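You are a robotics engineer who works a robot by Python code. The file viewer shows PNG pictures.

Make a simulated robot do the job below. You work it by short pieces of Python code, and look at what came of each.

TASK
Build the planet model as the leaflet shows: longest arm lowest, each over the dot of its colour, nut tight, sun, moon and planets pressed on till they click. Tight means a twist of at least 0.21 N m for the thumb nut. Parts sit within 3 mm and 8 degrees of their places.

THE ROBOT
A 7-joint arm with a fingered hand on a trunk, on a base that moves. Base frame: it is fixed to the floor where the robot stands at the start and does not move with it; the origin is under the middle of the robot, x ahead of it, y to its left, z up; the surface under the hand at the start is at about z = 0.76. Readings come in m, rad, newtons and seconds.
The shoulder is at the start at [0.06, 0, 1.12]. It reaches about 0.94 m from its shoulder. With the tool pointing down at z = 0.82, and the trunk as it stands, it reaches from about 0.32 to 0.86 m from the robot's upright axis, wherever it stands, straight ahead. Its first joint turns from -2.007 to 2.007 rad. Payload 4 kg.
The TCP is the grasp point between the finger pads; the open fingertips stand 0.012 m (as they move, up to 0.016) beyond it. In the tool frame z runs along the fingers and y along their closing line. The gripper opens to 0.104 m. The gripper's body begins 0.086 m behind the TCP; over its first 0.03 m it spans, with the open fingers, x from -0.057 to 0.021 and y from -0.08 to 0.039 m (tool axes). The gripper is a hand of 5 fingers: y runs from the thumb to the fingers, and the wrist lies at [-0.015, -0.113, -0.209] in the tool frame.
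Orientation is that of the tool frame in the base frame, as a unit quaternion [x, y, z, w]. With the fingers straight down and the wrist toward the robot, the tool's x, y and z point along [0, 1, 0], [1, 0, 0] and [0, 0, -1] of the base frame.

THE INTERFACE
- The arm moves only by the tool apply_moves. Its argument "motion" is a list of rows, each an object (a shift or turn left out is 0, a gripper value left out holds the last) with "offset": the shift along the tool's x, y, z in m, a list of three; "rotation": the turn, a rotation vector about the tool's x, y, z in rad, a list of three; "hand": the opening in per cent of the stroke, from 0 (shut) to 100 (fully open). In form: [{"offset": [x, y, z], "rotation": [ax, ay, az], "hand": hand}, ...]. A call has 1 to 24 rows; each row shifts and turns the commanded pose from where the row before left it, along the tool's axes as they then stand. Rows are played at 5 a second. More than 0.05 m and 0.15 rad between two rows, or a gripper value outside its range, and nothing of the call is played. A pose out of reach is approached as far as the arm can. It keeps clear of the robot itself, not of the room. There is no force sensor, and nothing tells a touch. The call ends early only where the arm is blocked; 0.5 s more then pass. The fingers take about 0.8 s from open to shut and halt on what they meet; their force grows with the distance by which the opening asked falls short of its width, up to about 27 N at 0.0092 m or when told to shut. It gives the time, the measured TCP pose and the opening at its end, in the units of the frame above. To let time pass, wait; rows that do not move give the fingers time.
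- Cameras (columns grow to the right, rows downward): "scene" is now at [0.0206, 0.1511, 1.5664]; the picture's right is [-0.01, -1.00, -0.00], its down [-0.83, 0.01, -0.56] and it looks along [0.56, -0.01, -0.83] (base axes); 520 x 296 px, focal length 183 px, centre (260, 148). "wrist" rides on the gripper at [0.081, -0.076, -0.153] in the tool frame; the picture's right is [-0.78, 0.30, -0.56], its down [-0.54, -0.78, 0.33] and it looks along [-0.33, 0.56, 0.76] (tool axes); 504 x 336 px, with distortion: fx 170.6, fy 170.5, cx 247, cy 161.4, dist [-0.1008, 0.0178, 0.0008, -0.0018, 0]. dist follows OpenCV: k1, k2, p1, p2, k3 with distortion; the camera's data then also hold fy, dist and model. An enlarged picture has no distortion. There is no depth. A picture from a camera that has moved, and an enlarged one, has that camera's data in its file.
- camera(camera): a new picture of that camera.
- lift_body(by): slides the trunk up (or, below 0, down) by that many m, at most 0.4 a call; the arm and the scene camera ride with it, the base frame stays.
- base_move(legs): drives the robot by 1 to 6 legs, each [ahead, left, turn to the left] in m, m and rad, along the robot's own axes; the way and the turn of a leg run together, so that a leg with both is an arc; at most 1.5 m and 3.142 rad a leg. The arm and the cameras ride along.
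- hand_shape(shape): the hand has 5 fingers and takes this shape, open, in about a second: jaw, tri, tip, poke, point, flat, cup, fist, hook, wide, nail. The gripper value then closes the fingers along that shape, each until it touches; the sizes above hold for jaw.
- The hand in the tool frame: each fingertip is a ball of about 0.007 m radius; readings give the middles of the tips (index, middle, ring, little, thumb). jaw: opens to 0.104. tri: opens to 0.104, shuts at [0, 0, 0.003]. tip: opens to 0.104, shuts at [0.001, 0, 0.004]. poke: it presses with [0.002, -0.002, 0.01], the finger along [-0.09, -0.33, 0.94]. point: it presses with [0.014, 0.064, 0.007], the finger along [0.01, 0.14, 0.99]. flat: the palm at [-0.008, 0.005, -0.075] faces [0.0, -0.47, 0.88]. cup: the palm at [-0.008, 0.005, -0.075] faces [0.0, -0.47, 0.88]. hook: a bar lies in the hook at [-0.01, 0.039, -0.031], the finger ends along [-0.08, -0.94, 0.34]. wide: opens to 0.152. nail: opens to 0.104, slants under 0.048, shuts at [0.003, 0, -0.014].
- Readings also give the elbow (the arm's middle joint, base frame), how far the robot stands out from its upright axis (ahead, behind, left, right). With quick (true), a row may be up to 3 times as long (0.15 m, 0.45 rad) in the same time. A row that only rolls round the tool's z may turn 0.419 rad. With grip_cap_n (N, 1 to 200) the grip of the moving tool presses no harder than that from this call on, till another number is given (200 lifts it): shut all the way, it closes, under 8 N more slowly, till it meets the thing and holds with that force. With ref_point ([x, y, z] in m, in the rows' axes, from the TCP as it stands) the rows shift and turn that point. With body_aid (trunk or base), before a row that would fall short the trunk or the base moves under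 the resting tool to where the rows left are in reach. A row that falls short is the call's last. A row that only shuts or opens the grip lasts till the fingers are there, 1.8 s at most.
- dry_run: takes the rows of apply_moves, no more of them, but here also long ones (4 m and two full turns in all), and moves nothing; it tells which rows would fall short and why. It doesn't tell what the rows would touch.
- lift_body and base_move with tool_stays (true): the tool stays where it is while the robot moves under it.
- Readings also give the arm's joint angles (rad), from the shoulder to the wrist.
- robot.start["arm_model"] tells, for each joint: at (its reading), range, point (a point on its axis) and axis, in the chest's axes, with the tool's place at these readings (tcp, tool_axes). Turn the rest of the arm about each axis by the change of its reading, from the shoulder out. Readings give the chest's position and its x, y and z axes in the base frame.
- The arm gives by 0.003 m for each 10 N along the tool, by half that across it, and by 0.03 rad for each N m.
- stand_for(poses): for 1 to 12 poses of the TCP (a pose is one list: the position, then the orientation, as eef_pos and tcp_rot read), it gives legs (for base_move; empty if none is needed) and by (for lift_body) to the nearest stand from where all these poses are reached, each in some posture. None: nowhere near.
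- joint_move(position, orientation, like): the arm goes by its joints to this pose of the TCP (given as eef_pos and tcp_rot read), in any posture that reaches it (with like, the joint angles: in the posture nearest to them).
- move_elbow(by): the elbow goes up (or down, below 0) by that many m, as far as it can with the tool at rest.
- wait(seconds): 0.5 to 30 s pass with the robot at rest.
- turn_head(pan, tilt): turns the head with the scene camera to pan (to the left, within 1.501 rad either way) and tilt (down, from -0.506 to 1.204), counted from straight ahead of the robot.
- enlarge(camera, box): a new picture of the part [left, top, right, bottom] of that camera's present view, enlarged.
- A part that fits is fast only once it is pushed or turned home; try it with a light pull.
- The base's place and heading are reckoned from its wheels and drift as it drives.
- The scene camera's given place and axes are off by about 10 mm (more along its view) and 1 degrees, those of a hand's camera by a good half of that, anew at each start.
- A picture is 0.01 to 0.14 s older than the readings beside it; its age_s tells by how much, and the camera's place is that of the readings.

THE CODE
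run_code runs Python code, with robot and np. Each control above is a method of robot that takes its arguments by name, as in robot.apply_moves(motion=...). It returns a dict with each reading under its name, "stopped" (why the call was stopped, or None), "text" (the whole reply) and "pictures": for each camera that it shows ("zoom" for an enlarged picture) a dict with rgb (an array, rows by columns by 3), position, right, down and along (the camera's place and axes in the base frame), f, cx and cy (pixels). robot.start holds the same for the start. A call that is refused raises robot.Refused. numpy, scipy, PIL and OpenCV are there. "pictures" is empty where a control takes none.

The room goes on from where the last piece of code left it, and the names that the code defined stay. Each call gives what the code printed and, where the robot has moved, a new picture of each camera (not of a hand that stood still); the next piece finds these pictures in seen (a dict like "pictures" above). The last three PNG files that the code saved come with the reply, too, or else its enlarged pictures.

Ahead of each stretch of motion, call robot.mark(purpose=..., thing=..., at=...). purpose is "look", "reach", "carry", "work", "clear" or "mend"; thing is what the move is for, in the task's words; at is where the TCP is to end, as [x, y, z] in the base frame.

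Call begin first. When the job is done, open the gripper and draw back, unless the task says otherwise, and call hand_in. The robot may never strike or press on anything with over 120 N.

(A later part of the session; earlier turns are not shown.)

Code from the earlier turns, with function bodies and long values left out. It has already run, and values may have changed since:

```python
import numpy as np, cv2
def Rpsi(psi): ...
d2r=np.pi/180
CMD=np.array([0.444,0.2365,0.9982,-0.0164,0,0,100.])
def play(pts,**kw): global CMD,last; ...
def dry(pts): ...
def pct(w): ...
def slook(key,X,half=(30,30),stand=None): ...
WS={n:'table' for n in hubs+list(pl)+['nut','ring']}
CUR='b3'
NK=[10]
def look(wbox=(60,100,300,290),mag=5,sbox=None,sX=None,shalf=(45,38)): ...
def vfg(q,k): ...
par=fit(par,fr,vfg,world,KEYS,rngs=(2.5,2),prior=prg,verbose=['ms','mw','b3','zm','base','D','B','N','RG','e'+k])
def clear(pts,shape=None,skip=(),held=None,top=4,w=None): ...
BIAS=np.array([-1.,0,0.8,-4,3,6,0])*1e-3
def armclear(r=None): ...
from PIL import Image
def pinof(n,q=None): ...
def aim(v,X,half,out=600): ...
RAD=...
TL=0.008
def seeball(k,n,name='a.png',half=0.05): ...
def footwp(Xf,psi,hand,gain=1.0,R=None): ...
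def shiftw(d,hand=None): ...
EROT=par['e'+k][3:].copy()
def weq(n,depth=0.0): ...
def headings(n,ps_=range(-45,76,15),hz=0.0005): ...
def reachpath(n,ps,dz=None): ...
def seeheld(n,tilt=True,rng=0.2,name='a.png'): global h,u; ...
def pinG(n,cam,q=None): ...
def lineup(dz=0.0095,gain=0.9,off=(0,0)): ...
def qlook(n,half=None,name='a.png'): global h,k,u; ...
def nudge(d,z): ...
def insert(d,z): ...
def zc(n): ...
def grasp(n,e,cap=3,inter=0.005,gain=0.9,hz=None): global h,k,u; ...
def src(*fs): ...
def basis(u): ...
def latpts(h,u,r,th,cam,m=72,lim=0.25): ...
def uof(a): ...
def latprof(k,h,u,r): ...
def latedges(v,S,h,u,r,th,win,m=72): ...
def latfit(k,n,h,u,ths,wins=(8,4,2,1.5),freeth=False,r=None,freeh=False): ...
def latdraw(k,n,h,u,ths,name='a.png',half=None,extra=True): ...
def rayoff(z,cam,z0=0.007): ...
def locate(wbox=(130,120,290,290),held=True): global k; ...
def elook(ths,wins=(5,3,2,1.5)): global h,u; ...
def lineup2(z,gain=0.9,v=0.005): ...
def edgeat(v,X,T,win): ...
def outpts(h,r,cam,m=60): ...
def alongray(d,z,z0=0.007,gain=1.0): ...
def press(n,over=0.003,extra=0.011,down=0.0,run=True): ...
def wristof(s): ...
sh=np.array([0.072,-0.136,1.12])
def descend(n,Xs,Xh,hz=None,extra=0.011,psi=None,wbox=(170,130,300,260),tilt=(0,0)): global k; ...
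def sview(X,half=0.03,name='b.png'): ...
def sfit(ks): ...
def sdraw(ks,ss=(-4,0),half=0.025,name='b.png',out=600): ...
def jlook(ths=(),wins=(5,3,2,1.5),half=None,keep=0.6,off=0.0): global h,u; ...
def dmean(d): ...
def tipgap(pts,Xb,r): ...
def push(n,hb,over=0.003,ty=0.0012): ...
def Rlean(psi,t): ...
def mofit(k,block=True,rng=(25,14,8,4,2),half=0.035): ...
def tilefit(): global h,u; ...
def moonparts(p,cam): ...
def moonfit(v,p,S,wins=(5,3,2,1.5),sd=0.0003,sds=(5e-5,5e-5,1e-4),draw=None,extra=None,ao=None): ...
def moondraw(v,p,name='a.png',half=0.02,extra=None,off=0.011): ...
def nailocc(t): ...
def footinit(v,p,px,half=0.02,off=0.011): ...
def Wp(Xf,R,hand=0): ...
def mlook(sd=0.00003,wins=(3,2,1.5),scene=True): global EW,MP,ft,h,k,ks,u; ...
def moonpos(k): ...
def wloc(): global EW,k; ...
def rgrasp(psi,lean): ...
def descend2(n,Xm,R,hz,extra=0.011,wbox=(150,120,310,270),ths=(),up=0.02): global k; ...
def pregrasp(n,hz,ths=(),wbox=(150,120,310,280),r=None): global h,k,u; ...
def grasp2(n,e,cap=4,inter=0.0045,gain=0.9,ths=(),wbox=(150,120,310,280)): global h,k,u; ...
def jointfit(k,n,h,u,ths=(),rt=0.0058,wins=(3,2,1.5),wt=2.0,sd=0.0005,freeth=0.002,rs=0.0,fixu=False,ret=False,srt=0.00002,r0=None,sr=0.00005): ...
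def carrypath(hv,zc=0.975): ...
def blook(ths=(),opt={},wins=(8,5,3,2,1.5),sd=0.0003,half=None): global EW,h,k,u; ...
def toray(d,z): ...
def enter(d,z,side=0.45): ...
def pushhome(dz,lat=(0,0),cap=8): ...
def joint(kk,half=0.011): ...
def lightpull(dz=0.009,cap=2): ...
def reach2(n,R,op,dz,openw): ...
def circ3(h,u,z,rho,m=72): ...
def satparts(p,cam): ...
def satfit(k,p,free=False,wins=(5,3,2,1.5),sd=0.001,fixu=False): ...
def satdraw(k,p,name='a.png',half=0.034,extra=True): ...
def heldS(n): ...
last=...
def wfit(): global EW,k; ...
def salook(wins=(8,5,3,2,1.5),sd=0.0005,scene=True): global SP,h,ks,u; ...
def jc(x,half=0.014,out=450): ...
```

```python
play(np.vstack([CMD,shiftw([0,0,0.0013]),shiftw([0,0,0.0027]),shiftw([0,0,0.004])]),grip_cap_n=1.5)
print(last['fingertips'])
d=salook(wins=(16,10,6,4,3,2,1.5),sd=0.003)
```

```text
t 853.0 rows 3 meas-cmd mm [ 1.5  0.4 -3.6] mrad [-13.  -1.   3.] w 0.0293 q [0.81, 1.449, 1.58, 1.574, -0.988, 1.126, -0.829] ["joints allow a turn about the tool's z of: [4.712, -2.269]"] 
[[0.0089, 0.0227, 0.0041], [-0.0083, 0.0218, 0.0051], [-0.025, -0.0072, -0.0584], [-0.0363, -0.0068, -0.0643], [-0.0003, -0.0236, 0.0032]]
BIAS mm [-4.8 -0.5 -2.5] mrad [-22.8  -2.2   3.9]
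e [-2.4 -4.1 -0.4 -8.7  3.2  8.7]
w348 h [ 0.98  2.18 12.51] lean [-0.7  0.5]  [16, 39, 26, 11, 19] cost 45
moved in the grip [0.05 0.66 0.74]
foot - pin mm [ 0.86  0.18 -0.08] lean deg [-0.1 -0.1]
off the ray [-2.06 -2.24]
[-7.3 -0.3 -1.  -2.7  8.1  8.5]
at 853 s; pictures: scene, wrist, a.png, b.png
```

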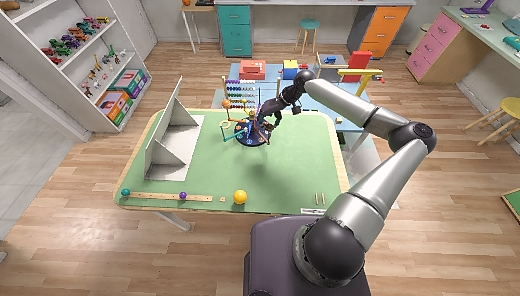

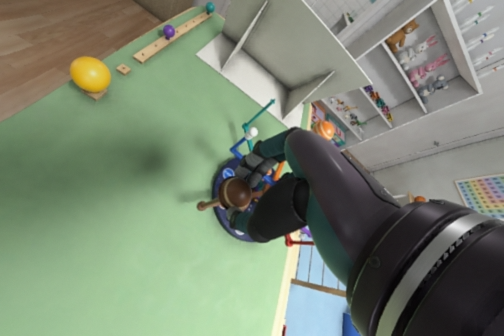

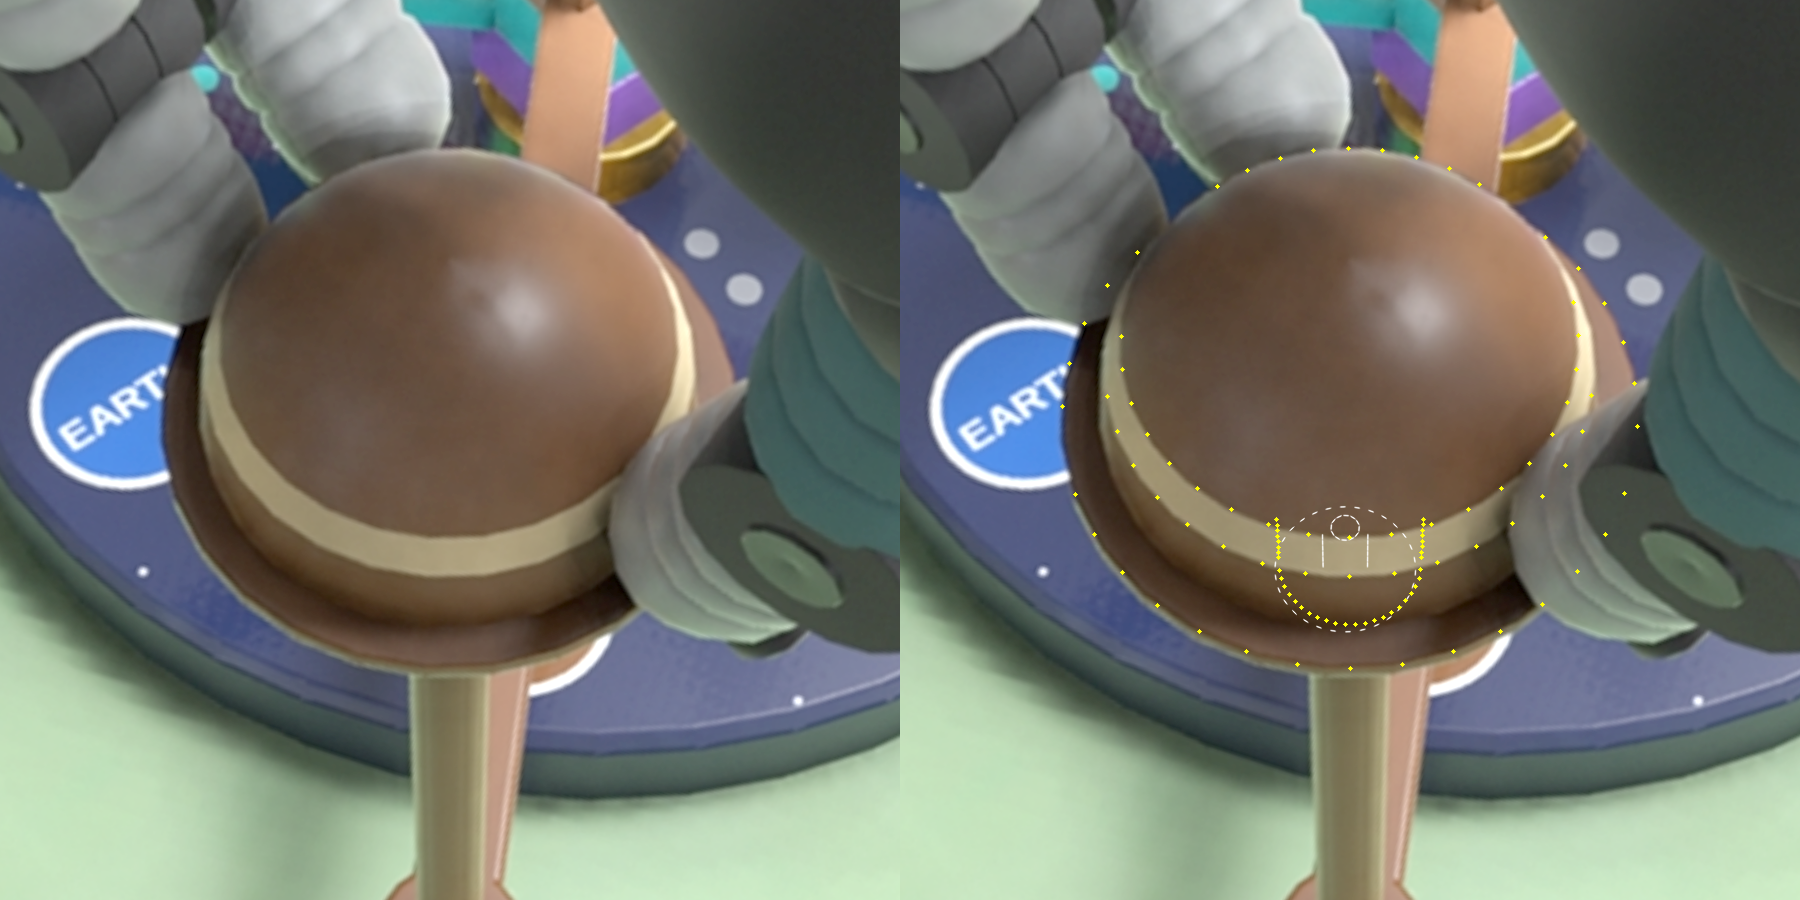

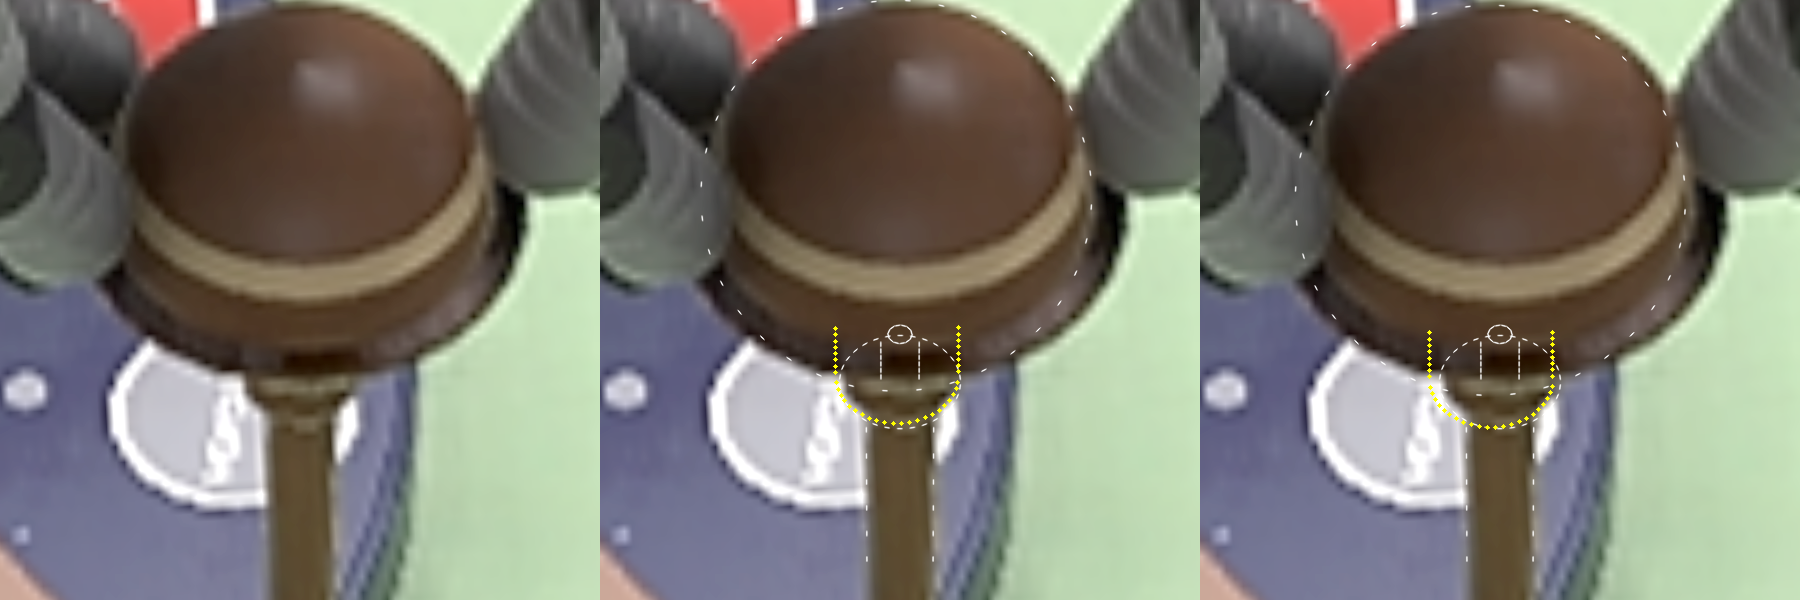

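```python
WS['Saturn']='on';par['Saturn']=np.r_[pinof('Saturn')+[0,0,RAD['Saturn']+TL],RAD['Saturn']]
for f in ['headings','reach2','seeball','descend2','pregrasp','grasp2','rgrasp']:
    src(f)
```

```text
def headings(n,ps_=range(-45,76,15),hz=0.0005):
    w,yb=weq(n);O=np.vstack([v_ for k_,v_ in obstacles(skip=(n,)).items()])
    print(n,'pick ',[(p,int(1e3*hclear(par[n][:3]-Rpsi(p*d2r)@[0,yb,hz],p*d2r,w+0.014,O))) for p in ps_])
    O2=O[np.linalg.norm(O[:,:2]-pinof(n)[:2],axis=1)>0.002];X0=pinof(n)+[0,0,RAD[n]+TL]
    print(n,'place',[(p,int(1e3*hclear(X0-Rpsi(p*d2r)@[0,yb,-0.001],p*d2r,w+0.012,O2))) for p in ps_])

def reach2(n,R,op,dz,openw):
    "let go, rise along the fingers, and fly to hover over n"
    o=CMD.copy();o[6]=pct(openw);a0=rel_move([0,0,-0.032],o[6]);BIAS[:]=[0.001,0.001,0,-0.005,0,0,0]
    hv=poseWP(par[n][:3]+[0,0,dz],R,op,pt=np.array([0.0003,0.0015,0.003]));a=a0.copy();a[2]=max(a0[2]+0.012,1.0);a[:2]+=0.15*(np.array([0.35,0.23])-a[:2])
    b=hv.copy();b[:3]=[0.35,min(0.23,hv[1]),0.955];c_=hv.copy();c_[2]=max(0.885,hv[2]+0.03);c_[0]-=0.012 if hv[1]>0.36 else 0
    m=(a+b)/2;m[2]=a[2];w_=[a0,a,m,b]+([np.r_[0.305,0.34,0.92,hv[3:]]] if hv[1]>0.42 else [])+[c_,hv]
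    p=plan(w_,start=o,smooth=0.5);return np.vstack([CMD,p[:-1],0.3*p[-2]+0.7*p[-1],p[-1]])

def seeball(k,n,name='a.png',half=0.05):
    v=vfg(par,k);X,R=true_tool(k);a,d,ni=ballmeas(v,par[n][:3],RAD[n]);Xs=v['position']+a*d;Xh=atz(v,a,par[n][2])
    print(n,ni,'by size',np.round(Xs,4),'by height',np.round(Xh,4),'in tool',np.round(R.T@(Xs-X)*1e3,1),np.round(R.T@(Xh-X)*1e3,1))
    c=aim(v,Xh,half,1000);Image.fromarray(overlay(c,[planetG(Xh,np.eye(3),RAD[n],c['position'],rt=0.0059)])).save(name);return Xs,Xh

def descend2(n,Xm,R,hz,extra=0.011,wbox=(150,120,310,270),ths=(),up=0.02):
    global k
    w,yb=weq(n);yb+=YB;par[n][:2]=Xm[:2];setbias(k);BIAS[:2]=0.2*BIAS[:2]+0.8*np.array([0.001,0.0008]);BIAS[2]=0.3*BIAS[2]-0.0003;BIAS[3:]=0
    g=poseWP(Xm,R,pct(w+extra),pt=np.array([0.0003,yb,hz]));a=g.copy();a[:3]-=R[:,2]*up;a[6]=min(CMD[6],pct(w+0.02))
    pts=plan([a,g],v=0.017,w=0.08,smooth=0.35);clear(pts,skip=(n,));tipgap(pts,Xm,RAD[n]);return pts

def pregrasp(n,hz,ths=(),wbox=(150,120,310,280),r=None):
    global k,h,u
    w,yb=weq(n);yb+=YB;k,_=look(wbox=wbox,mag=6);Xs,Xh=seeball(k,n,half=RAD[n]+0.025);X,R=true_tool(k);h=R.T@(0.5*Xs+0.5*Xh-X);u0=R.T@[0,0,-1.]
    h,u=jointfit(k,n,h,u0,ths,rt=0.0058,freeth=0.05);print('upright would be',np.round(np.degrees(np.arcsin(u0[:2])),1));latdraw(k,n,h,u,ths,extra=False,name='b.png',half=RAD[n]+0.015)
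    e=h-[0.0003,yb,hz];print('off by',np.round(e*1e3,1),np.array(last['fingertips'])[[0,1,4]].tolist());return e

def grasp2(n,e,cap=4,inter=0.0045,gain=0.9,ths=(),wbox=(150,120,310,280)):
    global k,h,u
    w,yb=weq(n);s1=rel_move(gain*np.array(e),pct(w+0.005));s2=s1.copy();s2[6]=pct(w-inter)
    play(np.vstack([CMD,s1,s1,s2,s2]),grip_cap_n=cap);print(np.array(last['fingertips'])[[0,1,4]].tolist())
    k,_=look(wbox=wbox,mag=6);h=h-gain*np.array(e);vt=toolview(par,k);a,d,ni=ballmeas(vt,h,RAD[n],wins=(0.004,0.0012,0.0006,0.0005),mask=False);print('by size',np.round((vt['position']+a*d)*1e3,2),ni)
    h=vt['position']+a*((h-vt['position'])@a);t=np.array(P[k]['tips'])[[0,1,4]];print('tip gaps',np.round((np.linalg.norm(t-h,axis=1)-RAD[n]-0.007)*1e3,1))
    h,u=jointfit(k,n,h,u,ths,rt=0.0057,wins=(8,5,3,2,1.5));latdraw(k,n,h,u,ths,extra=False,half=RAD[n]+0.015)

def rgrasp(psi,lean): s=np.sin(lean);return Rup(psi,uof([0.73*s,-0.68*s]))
at 853 s; pictures: none, as the robot has not moved
```

```python
for m in ('Uranus','Neptune','sun'):
    print(m,np.round(par[m],4),WS.get(m));headings(m,range(-45,106,15))
    def wr(X,p): return np.linalg.norm(X+Rpsi(p*d2r)@[-0.015,-0.113,-0.209]-sh)
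    print(' wrist pick',[(p,round(wr(par[m][:3],p),3)) for p in range(-45,106,15)])
    print(' wrist place',[(p,round(wr(pinof(m)+[0,0,RAD[m]+TL],p),3)) for p in range(-45,106,15)])
Is=[]
for m in ('Uranus','Neptune','sun'):
    NK[0]+=1;ks='s%d'%NK[0];slook(ks,par[m][:3],(20,20),CUR);c=aim(vfg(par,ks),par[m][:3],0.05,600);Is.append(c['rgb'])
Image.fromarray(np.hstack(Is)).save('a.png')
```

```text
Uranus [0.3311 0.5846 0.7981 0.016 ] table
Uranus pick  [(-45, 39), (-30, 38), (-15, 40), (0, 35), (15, 33), (30, 37), (45, 40), (60, 43), (75, 40), (90, 17), (105, 8)]
Uranus place [(-45, 52), (-30, 48), (-15, 47), (0, 47), (15, 48), (30, 47), (45, 43), (60, 44), (75, 49), (90, 50), (105, 55)]
 wrist pick [(-45, np.float64(0.816)), (-30, np.float64(0.788)), (-15, np.float64(0.758)), (0, np.float64(0.729)), (15, np.float64(0.703)), (30, np.float64(0.682)), (45, np.float64(0.668)), (60, np.float64(0.662)), (75, np.float64(0.665)), (90, np.float64(0.676)), (105, np.float64(0.695))]
 wrist place [(-45, np.float64(0.577)), (-30, np.float64(0.549)), (-15, np.float64(0.525)), (0, np.float64(0.506)), (15, np.float64(0.496)), (30, np.float64(0.495)), (45, np.float64(0.504)), (60, np.float64(0.521)), (75, np.float64(0.544)), (90, np.float64(0.572)), (105, np.float64(0.601))]
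Neptune [0.3121 0.3334 0.7971 0.015 ] table
Neptune pick  [(-45, 46), (-30, 76), (-15, 104), (0, 114), (15, 111), (30, 110), (45, 111), (60, 111), (75, 104), (90, 95), (105, 89)]
Neptune place [(-45, 87), (-30, 86), (-15, 86), (0, 80), (15, 77), (30, 78), (45, 82), (60, 89), (75, 98), (90, 102), (105, 95)]
 wrist pick [(-45, np.float64(0.571)), (-30, np.float64(0.542)), (-15, np.float64(0.513)), (0, np.float64(0.485)), (15, np.float64(0.461)), (30, np.float64(0.442)), (45, np.float64(0.431)), (60, np.float64(0.429)), (75, np.float64(0.437)), (90, np.float64(0.453)), (105, np.float64(0.476))]
 wrist place [(-45, np.float64(0.727)), (-30, np.float64(0.705)), (-15, np.float64(0.691)), (0, np.float64(0.686)), (15, np.float64(0.689)), (30, np.float64(0.701)), (45, np.float64(0.72)), (60, np.float64(0.745)), (75, np.float64(0.774)), (90, np.float64(0.803)), (105, np.float64(0.832))]
sun [0.2948 0.0868 0.8126 0.028 ] table
sun pick  [(-45, 175), (-30, 181), (-15, 195), (0, 197), (15, 198), (30, 195), (45, 185), (60, 179), (75, 177), (90, 177), (105, 161)]
sun place [(-45, 24), (-30, 27), (-15, 23), (0, 15), (15, 10), (30, 11), (45, 10), (60, 5), (75, 0), (90, 3), (105, 12)]
 wrist pick [(-45, np.float64(0.335)), (-30, np.float64(0.307)), (-15, np.float64(0.28)), (0, np.float64(0.255)), (15, np.float64(0.236)), (30, np.float64(0.225)), (45, np.float64(0.225)), (60, np.float64(0.236)), (75, np.float64(0.255)), (90, np.float64(0.28)), (105, np.float64(0.307))]
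 wrist place [(-45, np.float64(0.572)), (-30, np.float64(0.548)), (-15, np.float64(0.53)), (0, np.float64(0.52)), (15, np.float64(0.52)), (30, np.float64(0.528)), (45, np.float64(0.545)), (60, np.float64(0.569)), (75, np.float64(0.596)), (90, np.float64(0.626)), (105, np.float64(0.655))]
at 853 s; pictures: a.png
```

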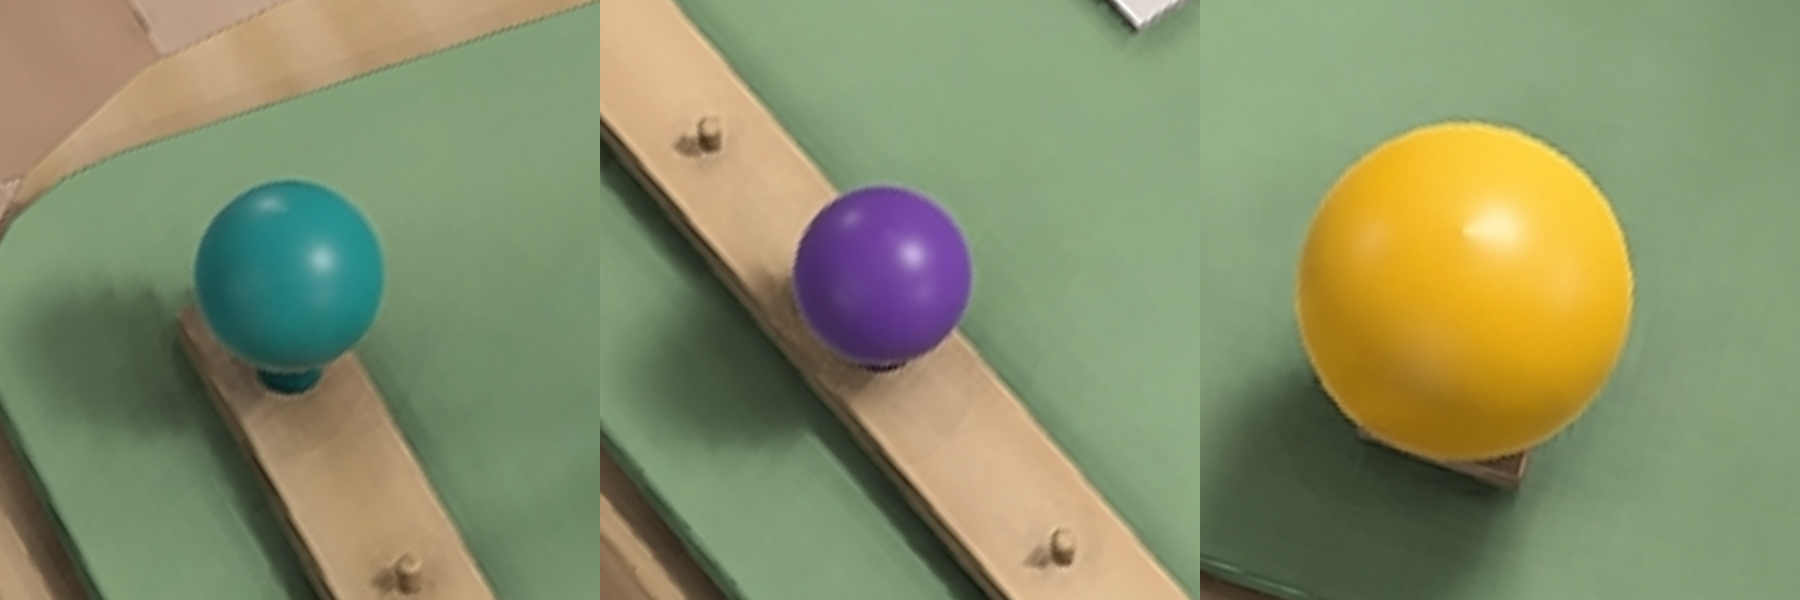

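```python
B0=BIAS.copy();n='Uranus';ps=45*d2r;R=rgrasp(ps,12*d2r)
pts=reach2(n,R,pct(0.062),0.042,0.05)
print(np.round(pts[:,:4],3).tolist(),np.round(pts[:,6]))
clear(pts[2:],top=6);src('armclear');dry(pts)
print(np.linalg.norm(par[n][:3]+R@[-0.015,-0.113,-0.209]-sh))
```

```text
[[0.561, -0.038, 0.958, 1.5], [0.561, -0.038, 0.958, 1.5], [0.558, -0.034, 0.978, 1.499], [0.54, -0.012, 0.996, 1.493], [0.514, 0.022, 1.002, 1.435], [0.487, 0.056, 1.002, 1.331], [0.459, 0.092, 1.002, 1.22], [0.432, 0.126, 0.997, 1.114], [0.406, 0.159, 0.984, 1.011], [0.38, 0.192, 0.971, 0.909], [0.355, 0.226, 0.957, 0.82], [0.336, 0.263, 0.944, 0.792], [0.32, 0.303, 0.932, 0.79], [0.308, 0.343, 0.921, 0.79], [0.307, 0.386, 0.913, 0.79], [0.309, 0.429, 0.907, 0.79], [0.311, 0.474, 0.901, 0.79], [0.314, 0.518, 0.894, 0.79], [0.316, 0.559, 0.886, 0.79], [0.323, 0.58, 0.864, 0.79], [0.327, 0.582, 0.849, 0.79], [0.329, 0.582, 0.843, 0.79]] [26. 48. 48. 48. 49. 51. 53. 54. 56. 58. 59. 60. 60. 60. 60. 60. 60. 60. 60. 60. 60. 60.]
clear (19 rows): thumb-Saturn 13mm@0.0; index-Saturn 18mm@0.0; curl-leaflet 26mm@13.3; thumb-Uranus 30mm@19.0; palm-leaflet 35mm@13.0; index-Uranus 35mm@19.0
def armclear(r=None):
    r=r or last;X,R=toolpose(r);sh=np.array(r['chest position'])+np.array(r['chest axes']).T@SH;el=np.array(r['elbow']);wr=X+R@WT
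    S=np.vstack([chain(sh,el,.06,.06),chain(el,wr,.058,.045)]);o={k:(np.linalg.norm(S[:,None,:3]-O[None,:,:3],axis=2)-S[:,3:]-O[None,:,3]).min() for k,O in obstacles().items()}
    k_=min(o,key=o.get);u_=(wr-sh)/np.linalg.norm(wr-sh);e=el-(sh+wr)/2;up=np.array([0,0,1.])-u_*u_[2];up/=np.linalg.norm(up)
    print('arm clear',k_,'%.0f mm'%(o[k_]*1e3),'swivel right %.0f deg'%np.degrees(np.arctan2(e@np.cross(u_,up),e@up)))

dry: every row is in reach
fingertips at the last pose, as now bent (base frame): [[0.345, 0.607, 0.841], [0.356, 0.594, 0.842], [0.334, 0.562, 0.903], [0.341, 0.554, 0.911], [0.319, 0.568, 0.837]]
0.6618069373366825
at 853 s; pictures: scene, wrist
```

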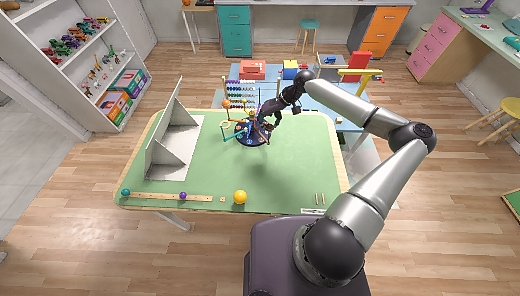

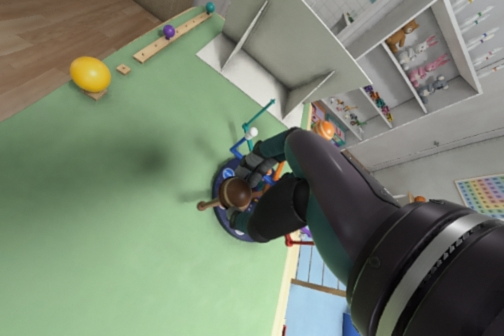

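```python
robot.mark(purpose='clear',thing='Saturn',at=[float(x) for x in pts[2,:3]])
play(pts[:2],grip_cap_n=1.5)
robot.mark(purpose='reach',thing='Uranus',at=[float(x) for x in par[n][:3]])
play(pts[1:],grip_cap_n=8)
k,_=look(wbox=(130,100,290,290),mag=6);Xs,Xh=seeball(k,n,half=0.05);armclear()
NK[0]+=1;ks='s%d'%NK[0];slook(ks,par['base'][:3]+[-0.05,-0.02,0.09],(40,35),CUR)
c=aim(vfg(par,ks),pinof('Saturn')+[0,0,0.012],0.03,700);c2=aim(vfg(par,ks),pinof('Jupiter')+[0,0,0.012],0.03,700)
Image.fromarray(np.clip((np.hstack([c['rgb'],c2['rgb']])/255)**0.7*255*1.15,0,255).astype(np.uint8)).save('b.png')
```

```text
t 854.2 rows 1 meas-cmd mm [ 0.3 -0.5 -1.7] mrad [-11.   1.   3.] w 0.05 q [0.808, 1.447, 1.583, 1.573, -0.986, 1.127, -0.829] ["joints allow a turn about the tool's z of: [4.712, -2.269]"] 
t 859.5 rows 20 meas-cmd mm [3.8 0.7 0.1] mrad [-4. -1.  6.] w 0.0606 q [-1.026, 1.503, 1.028, 0.752, -1.951, 0.988, 1.225] ["joints allow a turn about the tool's z of: [0.524, -1.396]"] 
Uranus 97 by size [0.3359 0.584  0.7968] by height [0.3349 0.584  0.7981] in tool [ 4.5 -0.8 46.9] [ 4.9 -1.3 45.5]
arm clear leaflet 108 mm swivel right 58 deg
at 859 s; pictures: scene, wrist, a.png, b.png
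```

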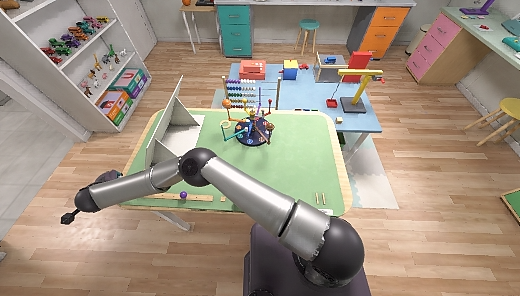

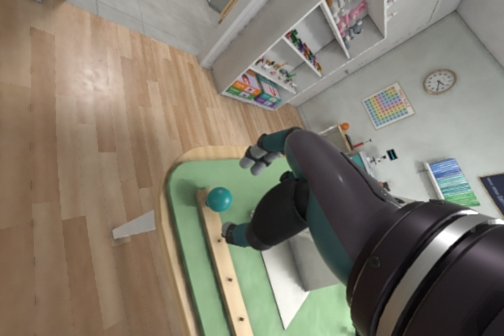

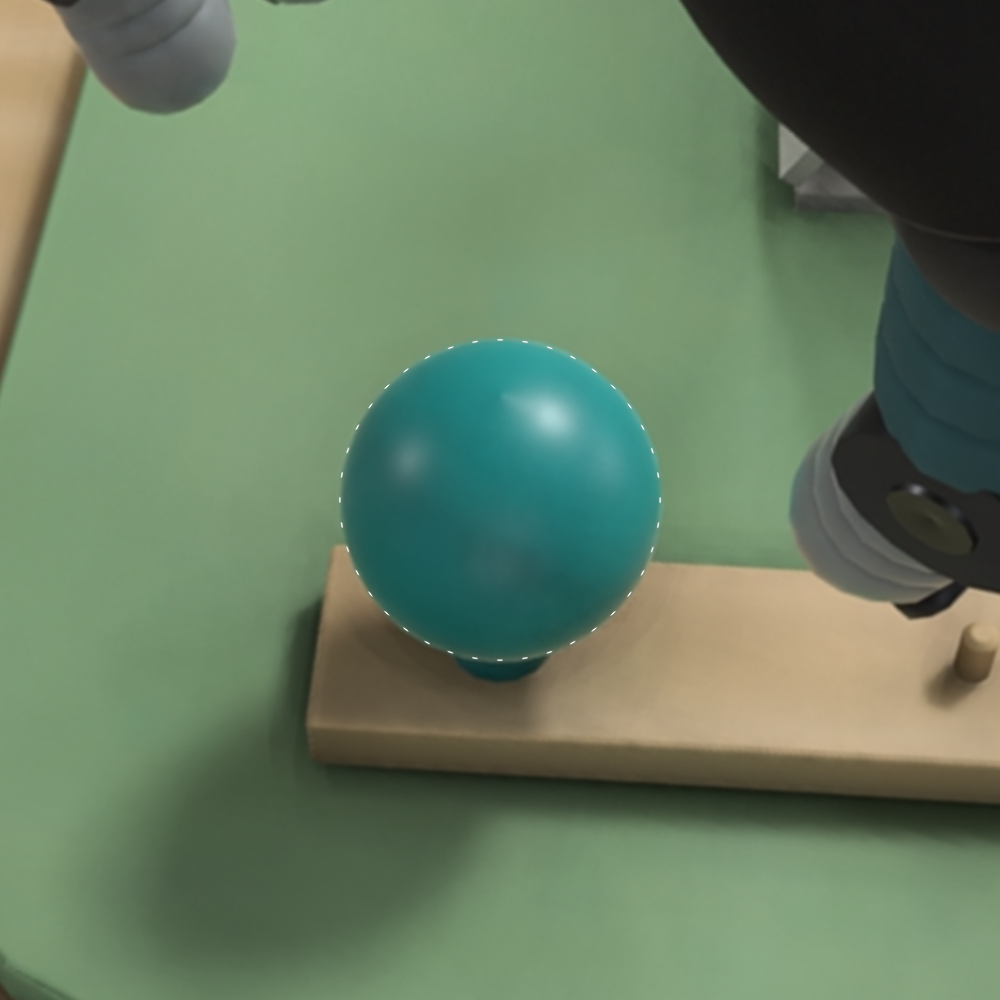

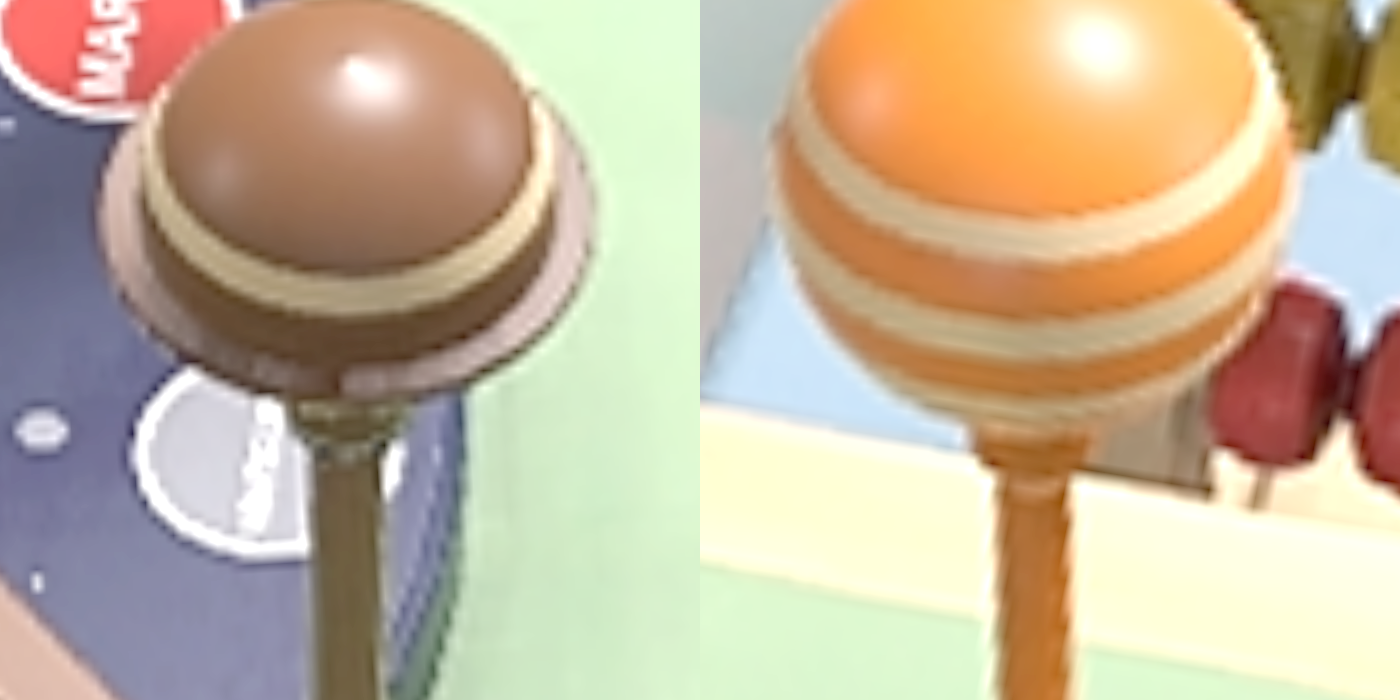

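```python
pts=descend2(n,(Xs+Xh)/2,rgrasp(ps,12*d2r),0.004)
play(pts);ths=();e=pregrasp(n,0.004,ths)
```

```text
BIAS mm [ 1.3 -0.6  0.7] mrad [-1.7  0.2  3.3]
clear (4 rows): curl-leaflet 47mm@4.0; index-leaflet 60mm@4.0; palm-leaflet 69mm@4.0; thumb-leaflet 77mm@4.0
gap to the planet [32, 26, 15, 7, 4]
t 860.8 rows 4 meas-cmd mm [5.1 0.7 2.7] mrad [-7. -4.  5.] w 0.0406 q [-1.052, 1.595, 1.031, 0.67, -2.002, 0.946, 1.239] ["joints allow a turn about the tool's z of: [0.349, -1.222]"] 
Uranus 103 by size [0.3368 0.5852 0.7985] by height [0.3373 0.5851 0.7981] in tool [1.7 0.7 4.9] [1.4 0.9 5.4]
w355 h [1.58 0.73 5.08] lean [ 8.7 -8.1] r 15.99 rt 5.79 [] [50, 22] cost 37.7
upright would be [ 8.7 -8. ]
off by [ 1.3 -1.   1.1] [[0.0086, 0.0277, 0.0042], [-0.0098, 0.028, 0.0038], [-0.0001, -0.0266, 0.003]]
at 861 s; pictures: scene, wrist, a.png, b.png
```

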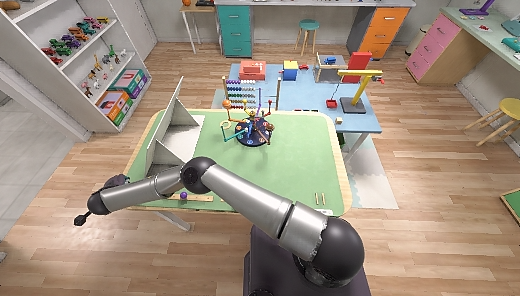

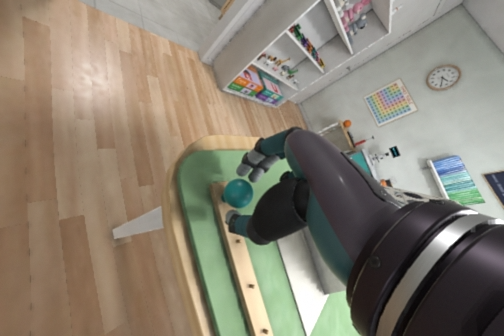

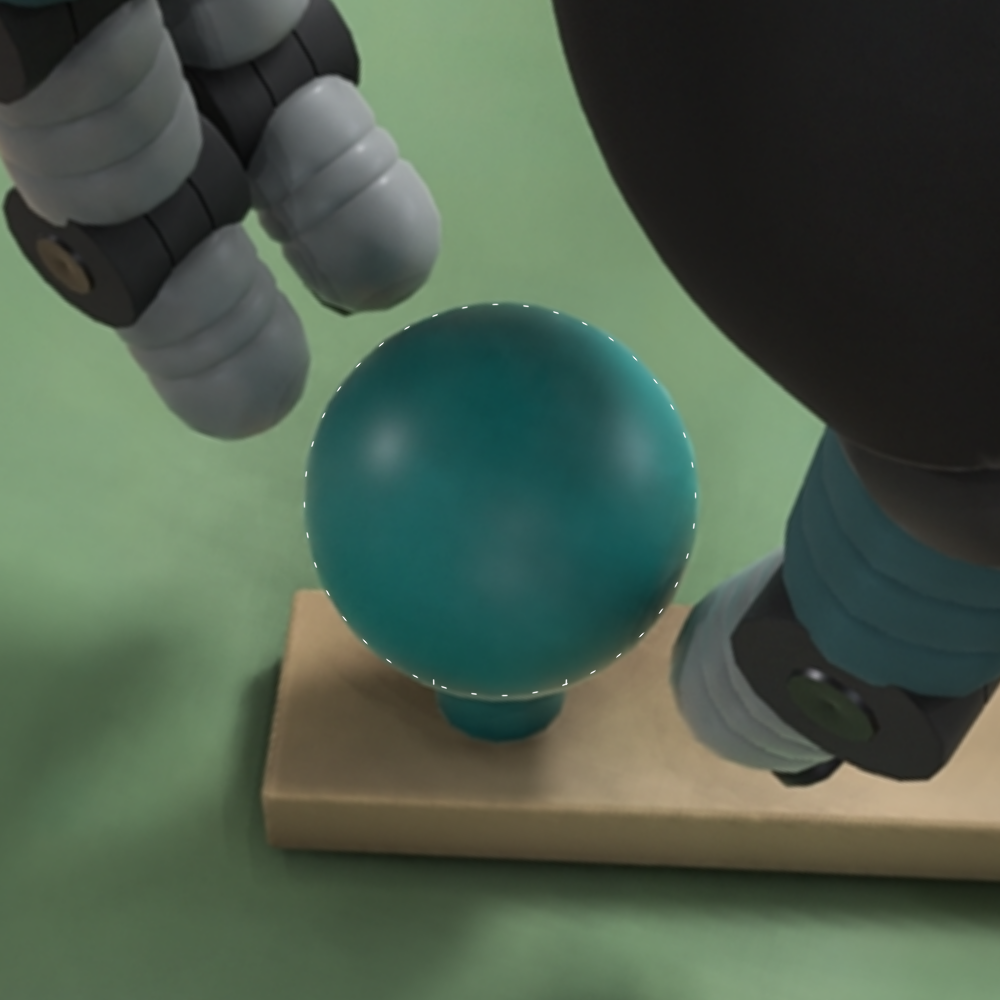

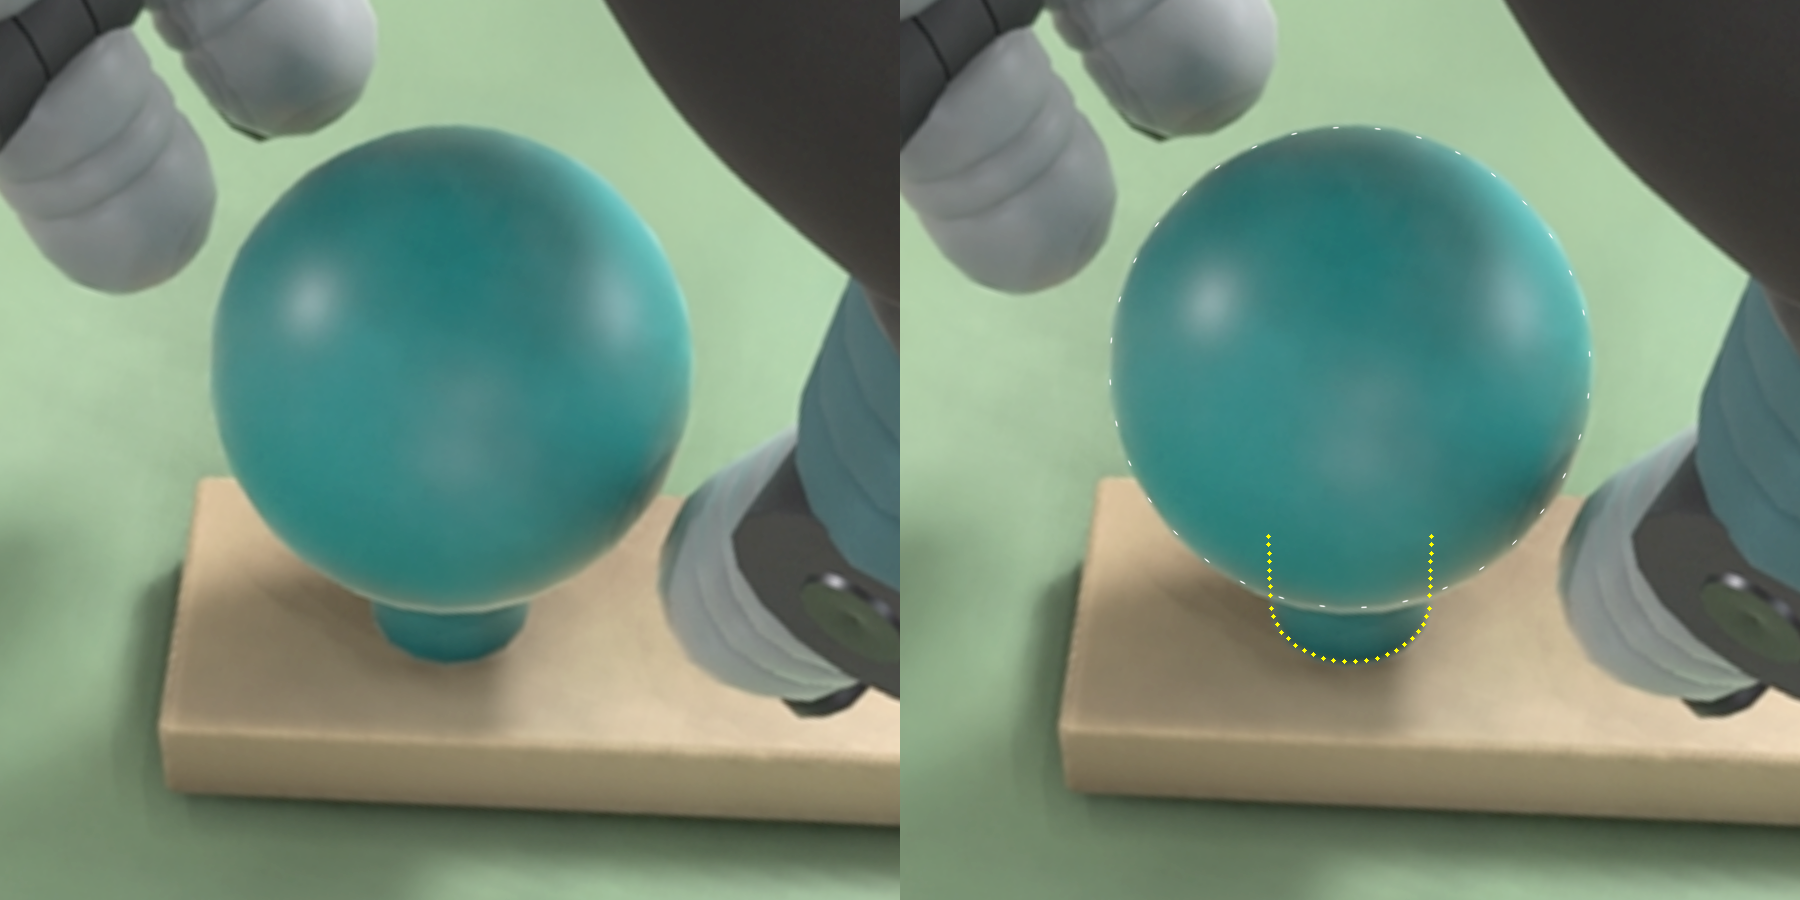

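```python
grasp2(n,e,inter=0.007,ths=())
```

```text
t 862.7 rows 4 meas-cmd mm [6.6 2.4 0.9] mrad [-7. -4.  5.] w 0.0286 q [-1.056, 1.597, 1.03, 0.665, -2.0, 0.944, 1.239] ["joints allow a turn about the tool's z of: [0.349, -1.222]"] 
[[0.0088, 0.0211, 0.0038], [-0.0093, 0.0201, 0.0034], [-0.0009, -0.0208, 0.0021]]
by size [0.7  2.18 2.88] 90
tip gaps [-2.6 -2.9  0.5]
w356 h [0.37 2.53 3.48] lean [  7.  -11.5] r 15.99 rt 5.70 [] [43, 23] cost 50.1
at 863 s; pictures: scene, wrist, a.png
```

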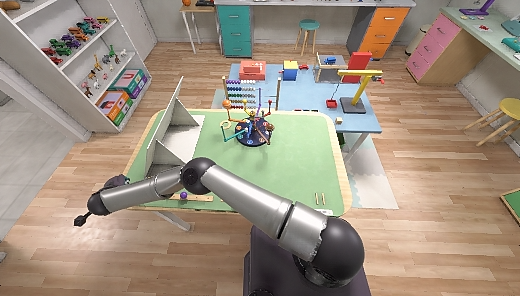

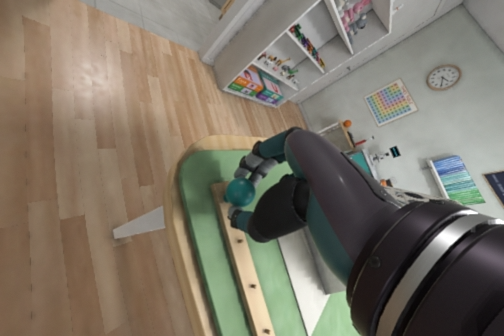

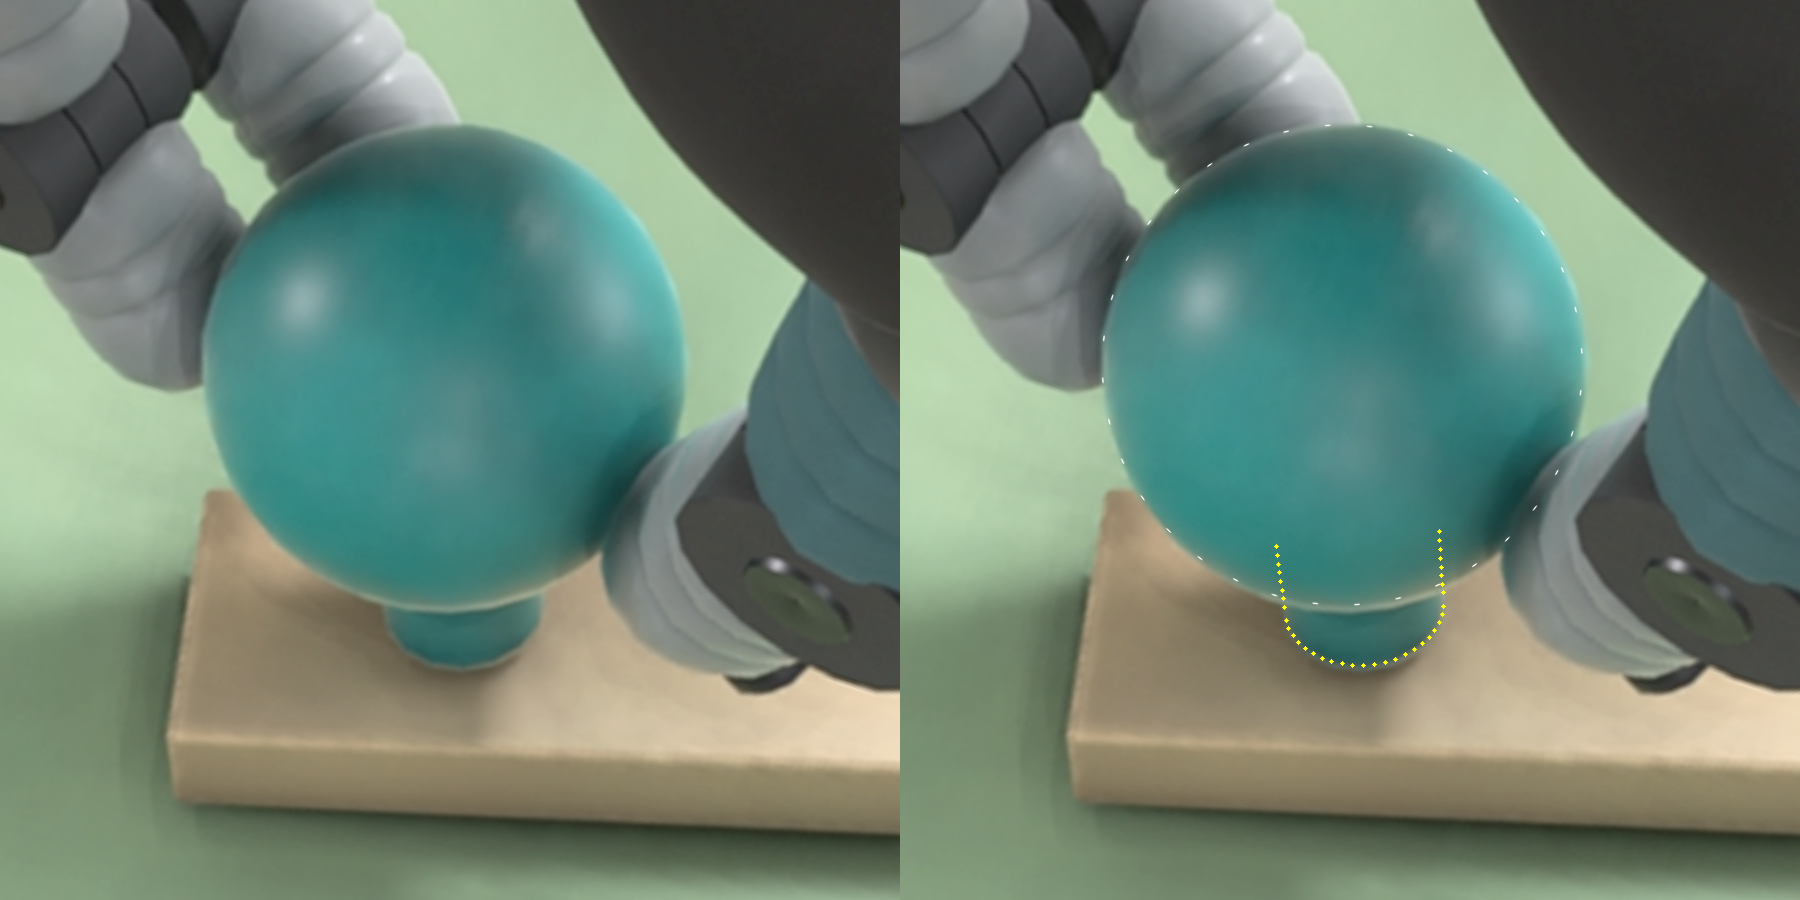

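```python
WS[n]='hand';BIAS[:]=[-0.004,0.001,0,-0.02,0,0.004,0]
for ps in (60*d2r,80*d2r):
    hv=footwp(pinof(n)+[-0.004,0.0,0.017],ps,CMD[6]);pts=carrypath(hv,zc=0.985)
    clear(pts,held=heldS(n),top=6);dry(pts)
print(np.round(pts[:,:6],3).tolist())
```

```text
clear (21 rows): HELD-teal 8mm@21.0; curl-leaflet 28mm@8.3; thumb-teal 29mm@21.0; index-teal 31mm@21.0; palm-leaflet 37mm@8.7; index-leaflet 46mm@9.0
dry: every row is in reach
fingertips at the last pose, as now bent (base frame): [[0.594, 0.2, 0.959], [0.609, 0.19, 0.962], [0.597, 0.152, 1.022], [0.605, 0.145, 1.028], [0.582, 0.159, 0.954]]
clear (21 rows): HELD-teal 8mm@21.0; curl-leaflet 27mm@8.3; thumb-teal 28mm@21.0; index-teal 32mm@21.0; palm-leaflet 36mm@8.7; index-leaflet 47mm@9.0
dry: every row is in reach
fingertips at the last pose, as now bent (base frame): [[0.587, 0.198, 0.959], [0.604, 0.194, 0.962], [0.606, 0.155, 1.022], [0.616, 0.151, 1.028], [0.589, 0.156, 0.954]]
[[0.331, 0.582, 0.8, 0.785, -0.007, -0.209], [0.331, 0.582, 0.803, 0.785, -0.007, -0.209], [0.331, 0.582, 0.808, 0.785, -0.007, -0.209], [0.331, 0.582, 0.815, 0.785, -0.007, -0.209], [0.329, 0.582, 0.838, 0.785, -0.007, -0.209], [0.325, 0.578, 0.876, 0.787, -0.007, -0.209], [0.321, 0.552, 0.897, 0.797, -0.004, -0.208], [0.318, 0.509, 0.902, 0.814, 0.001, -0.207], [0.314, 0.465, 0.907, 0.831, 0.006, -0.205], [0.311, 0.42, 0.912, 0.849, 0.011, -0.204], [0.308, 0.376, 0.916, 0.867, 0.016, -0.202], [0.311, 0.333, 0.923, 0.904, 0.027, -0.2], [0.324, 0.293, 0.933, 0.975, 0.048, -0.194], [0.342, 0.254, 0.944, 1.058, 0.072, -0.188], [0.37, 0.228, 0.956, 1.155, 0.1, -0.18], [0.41, 0.217, 0.969, 1.272, 0.135, -0.171], [0.452, 0.207, 0.981, 1.376, 0.165, -0.163], [0.495, 0.198, 0.985, 1.414, 0.176, -0.16], [0.538, 0.188, 0.984, 1.416, 0.177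, -0.16], [0.574, 0.18, 0.974, 1.416, 0.177, -0.16], [0.585, 0.178, 0.965, 1.416, 0.177, -0.16], [0.59, 0.177, 0.961, 1.416, 0.177, -0.16]]
at 863 s; pictures: scene, wrist
```

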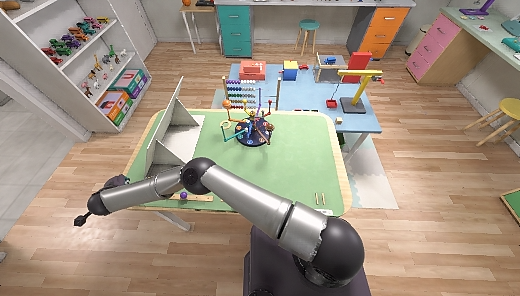

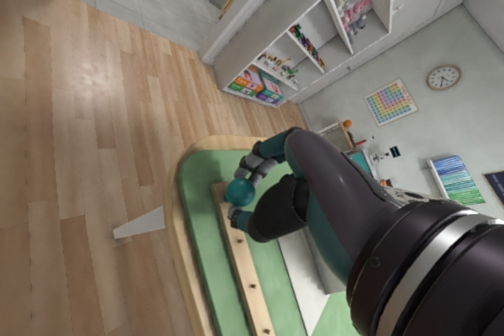

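```python
robot.mark(purpose='carry',thing='Uranus',at=[float(x) for x in hv[:3]-[0,0,0.017]])
play(pts);print(last['fingertips']);armclear()
WB=(110,110,330,330);EW=np.r_[0,0,0,EROT]
d=blook((),{'rt':0.0057})
NK[0]+=1;ks='s%d'%NK[0];slook(ks,par['base'][:3]+[-0.05,0.06,0.09],(40,35),CUR);sfit(ks);sdraw(ks,ss=(0,-1.5),half=0.03)
```

```text
t 868.1 rows 21 meas-cmd mm [ 4.2 -1.6  0.7] mrad [-7.  2.  3.] w 0.0264 q [-0.075, 0.803, 0.384, 1.515, -2.224, -0.546, 1.229] ["joints allow a turn about the tool's z of: [3.491, -5.061]"] 
[[0.0088, 0.0211, 0.0038], [-0.0091, 0.0191, 0.0024], [-0.0245, -0.0052, -0.0637], [-0.0367, -0.006, -0.0689], [-0.0005, -0.0209, 0.0035]]
arm clear Saturn 144 mm swivel right 15 deg
BIAS mm [ 0.1 -1.1  0. ] mrad [-21.2  -1.4   0.5]
e [ -1.9  -4.3   0.5 -13.8   3.3   8.7] by size [1.3  2.23 2.79] 84
w357 h [0.94 2.58 3.5 ] lean [ 7.2 -9.7] r 16.03 rt 5.70 [] [41, 22] cost 49.5
moved in the grip [0.57 0.05 0.02]
foot - pin mm [-0.33 -1.24 16.95] lean deg [0.3 1.7]
off the ray [6.31 4.06]
[-6.7  1.8  0.7 -0.6  7.4  8.7]
at 868 s; pictures: scene, wrist, a.png, b.png
```

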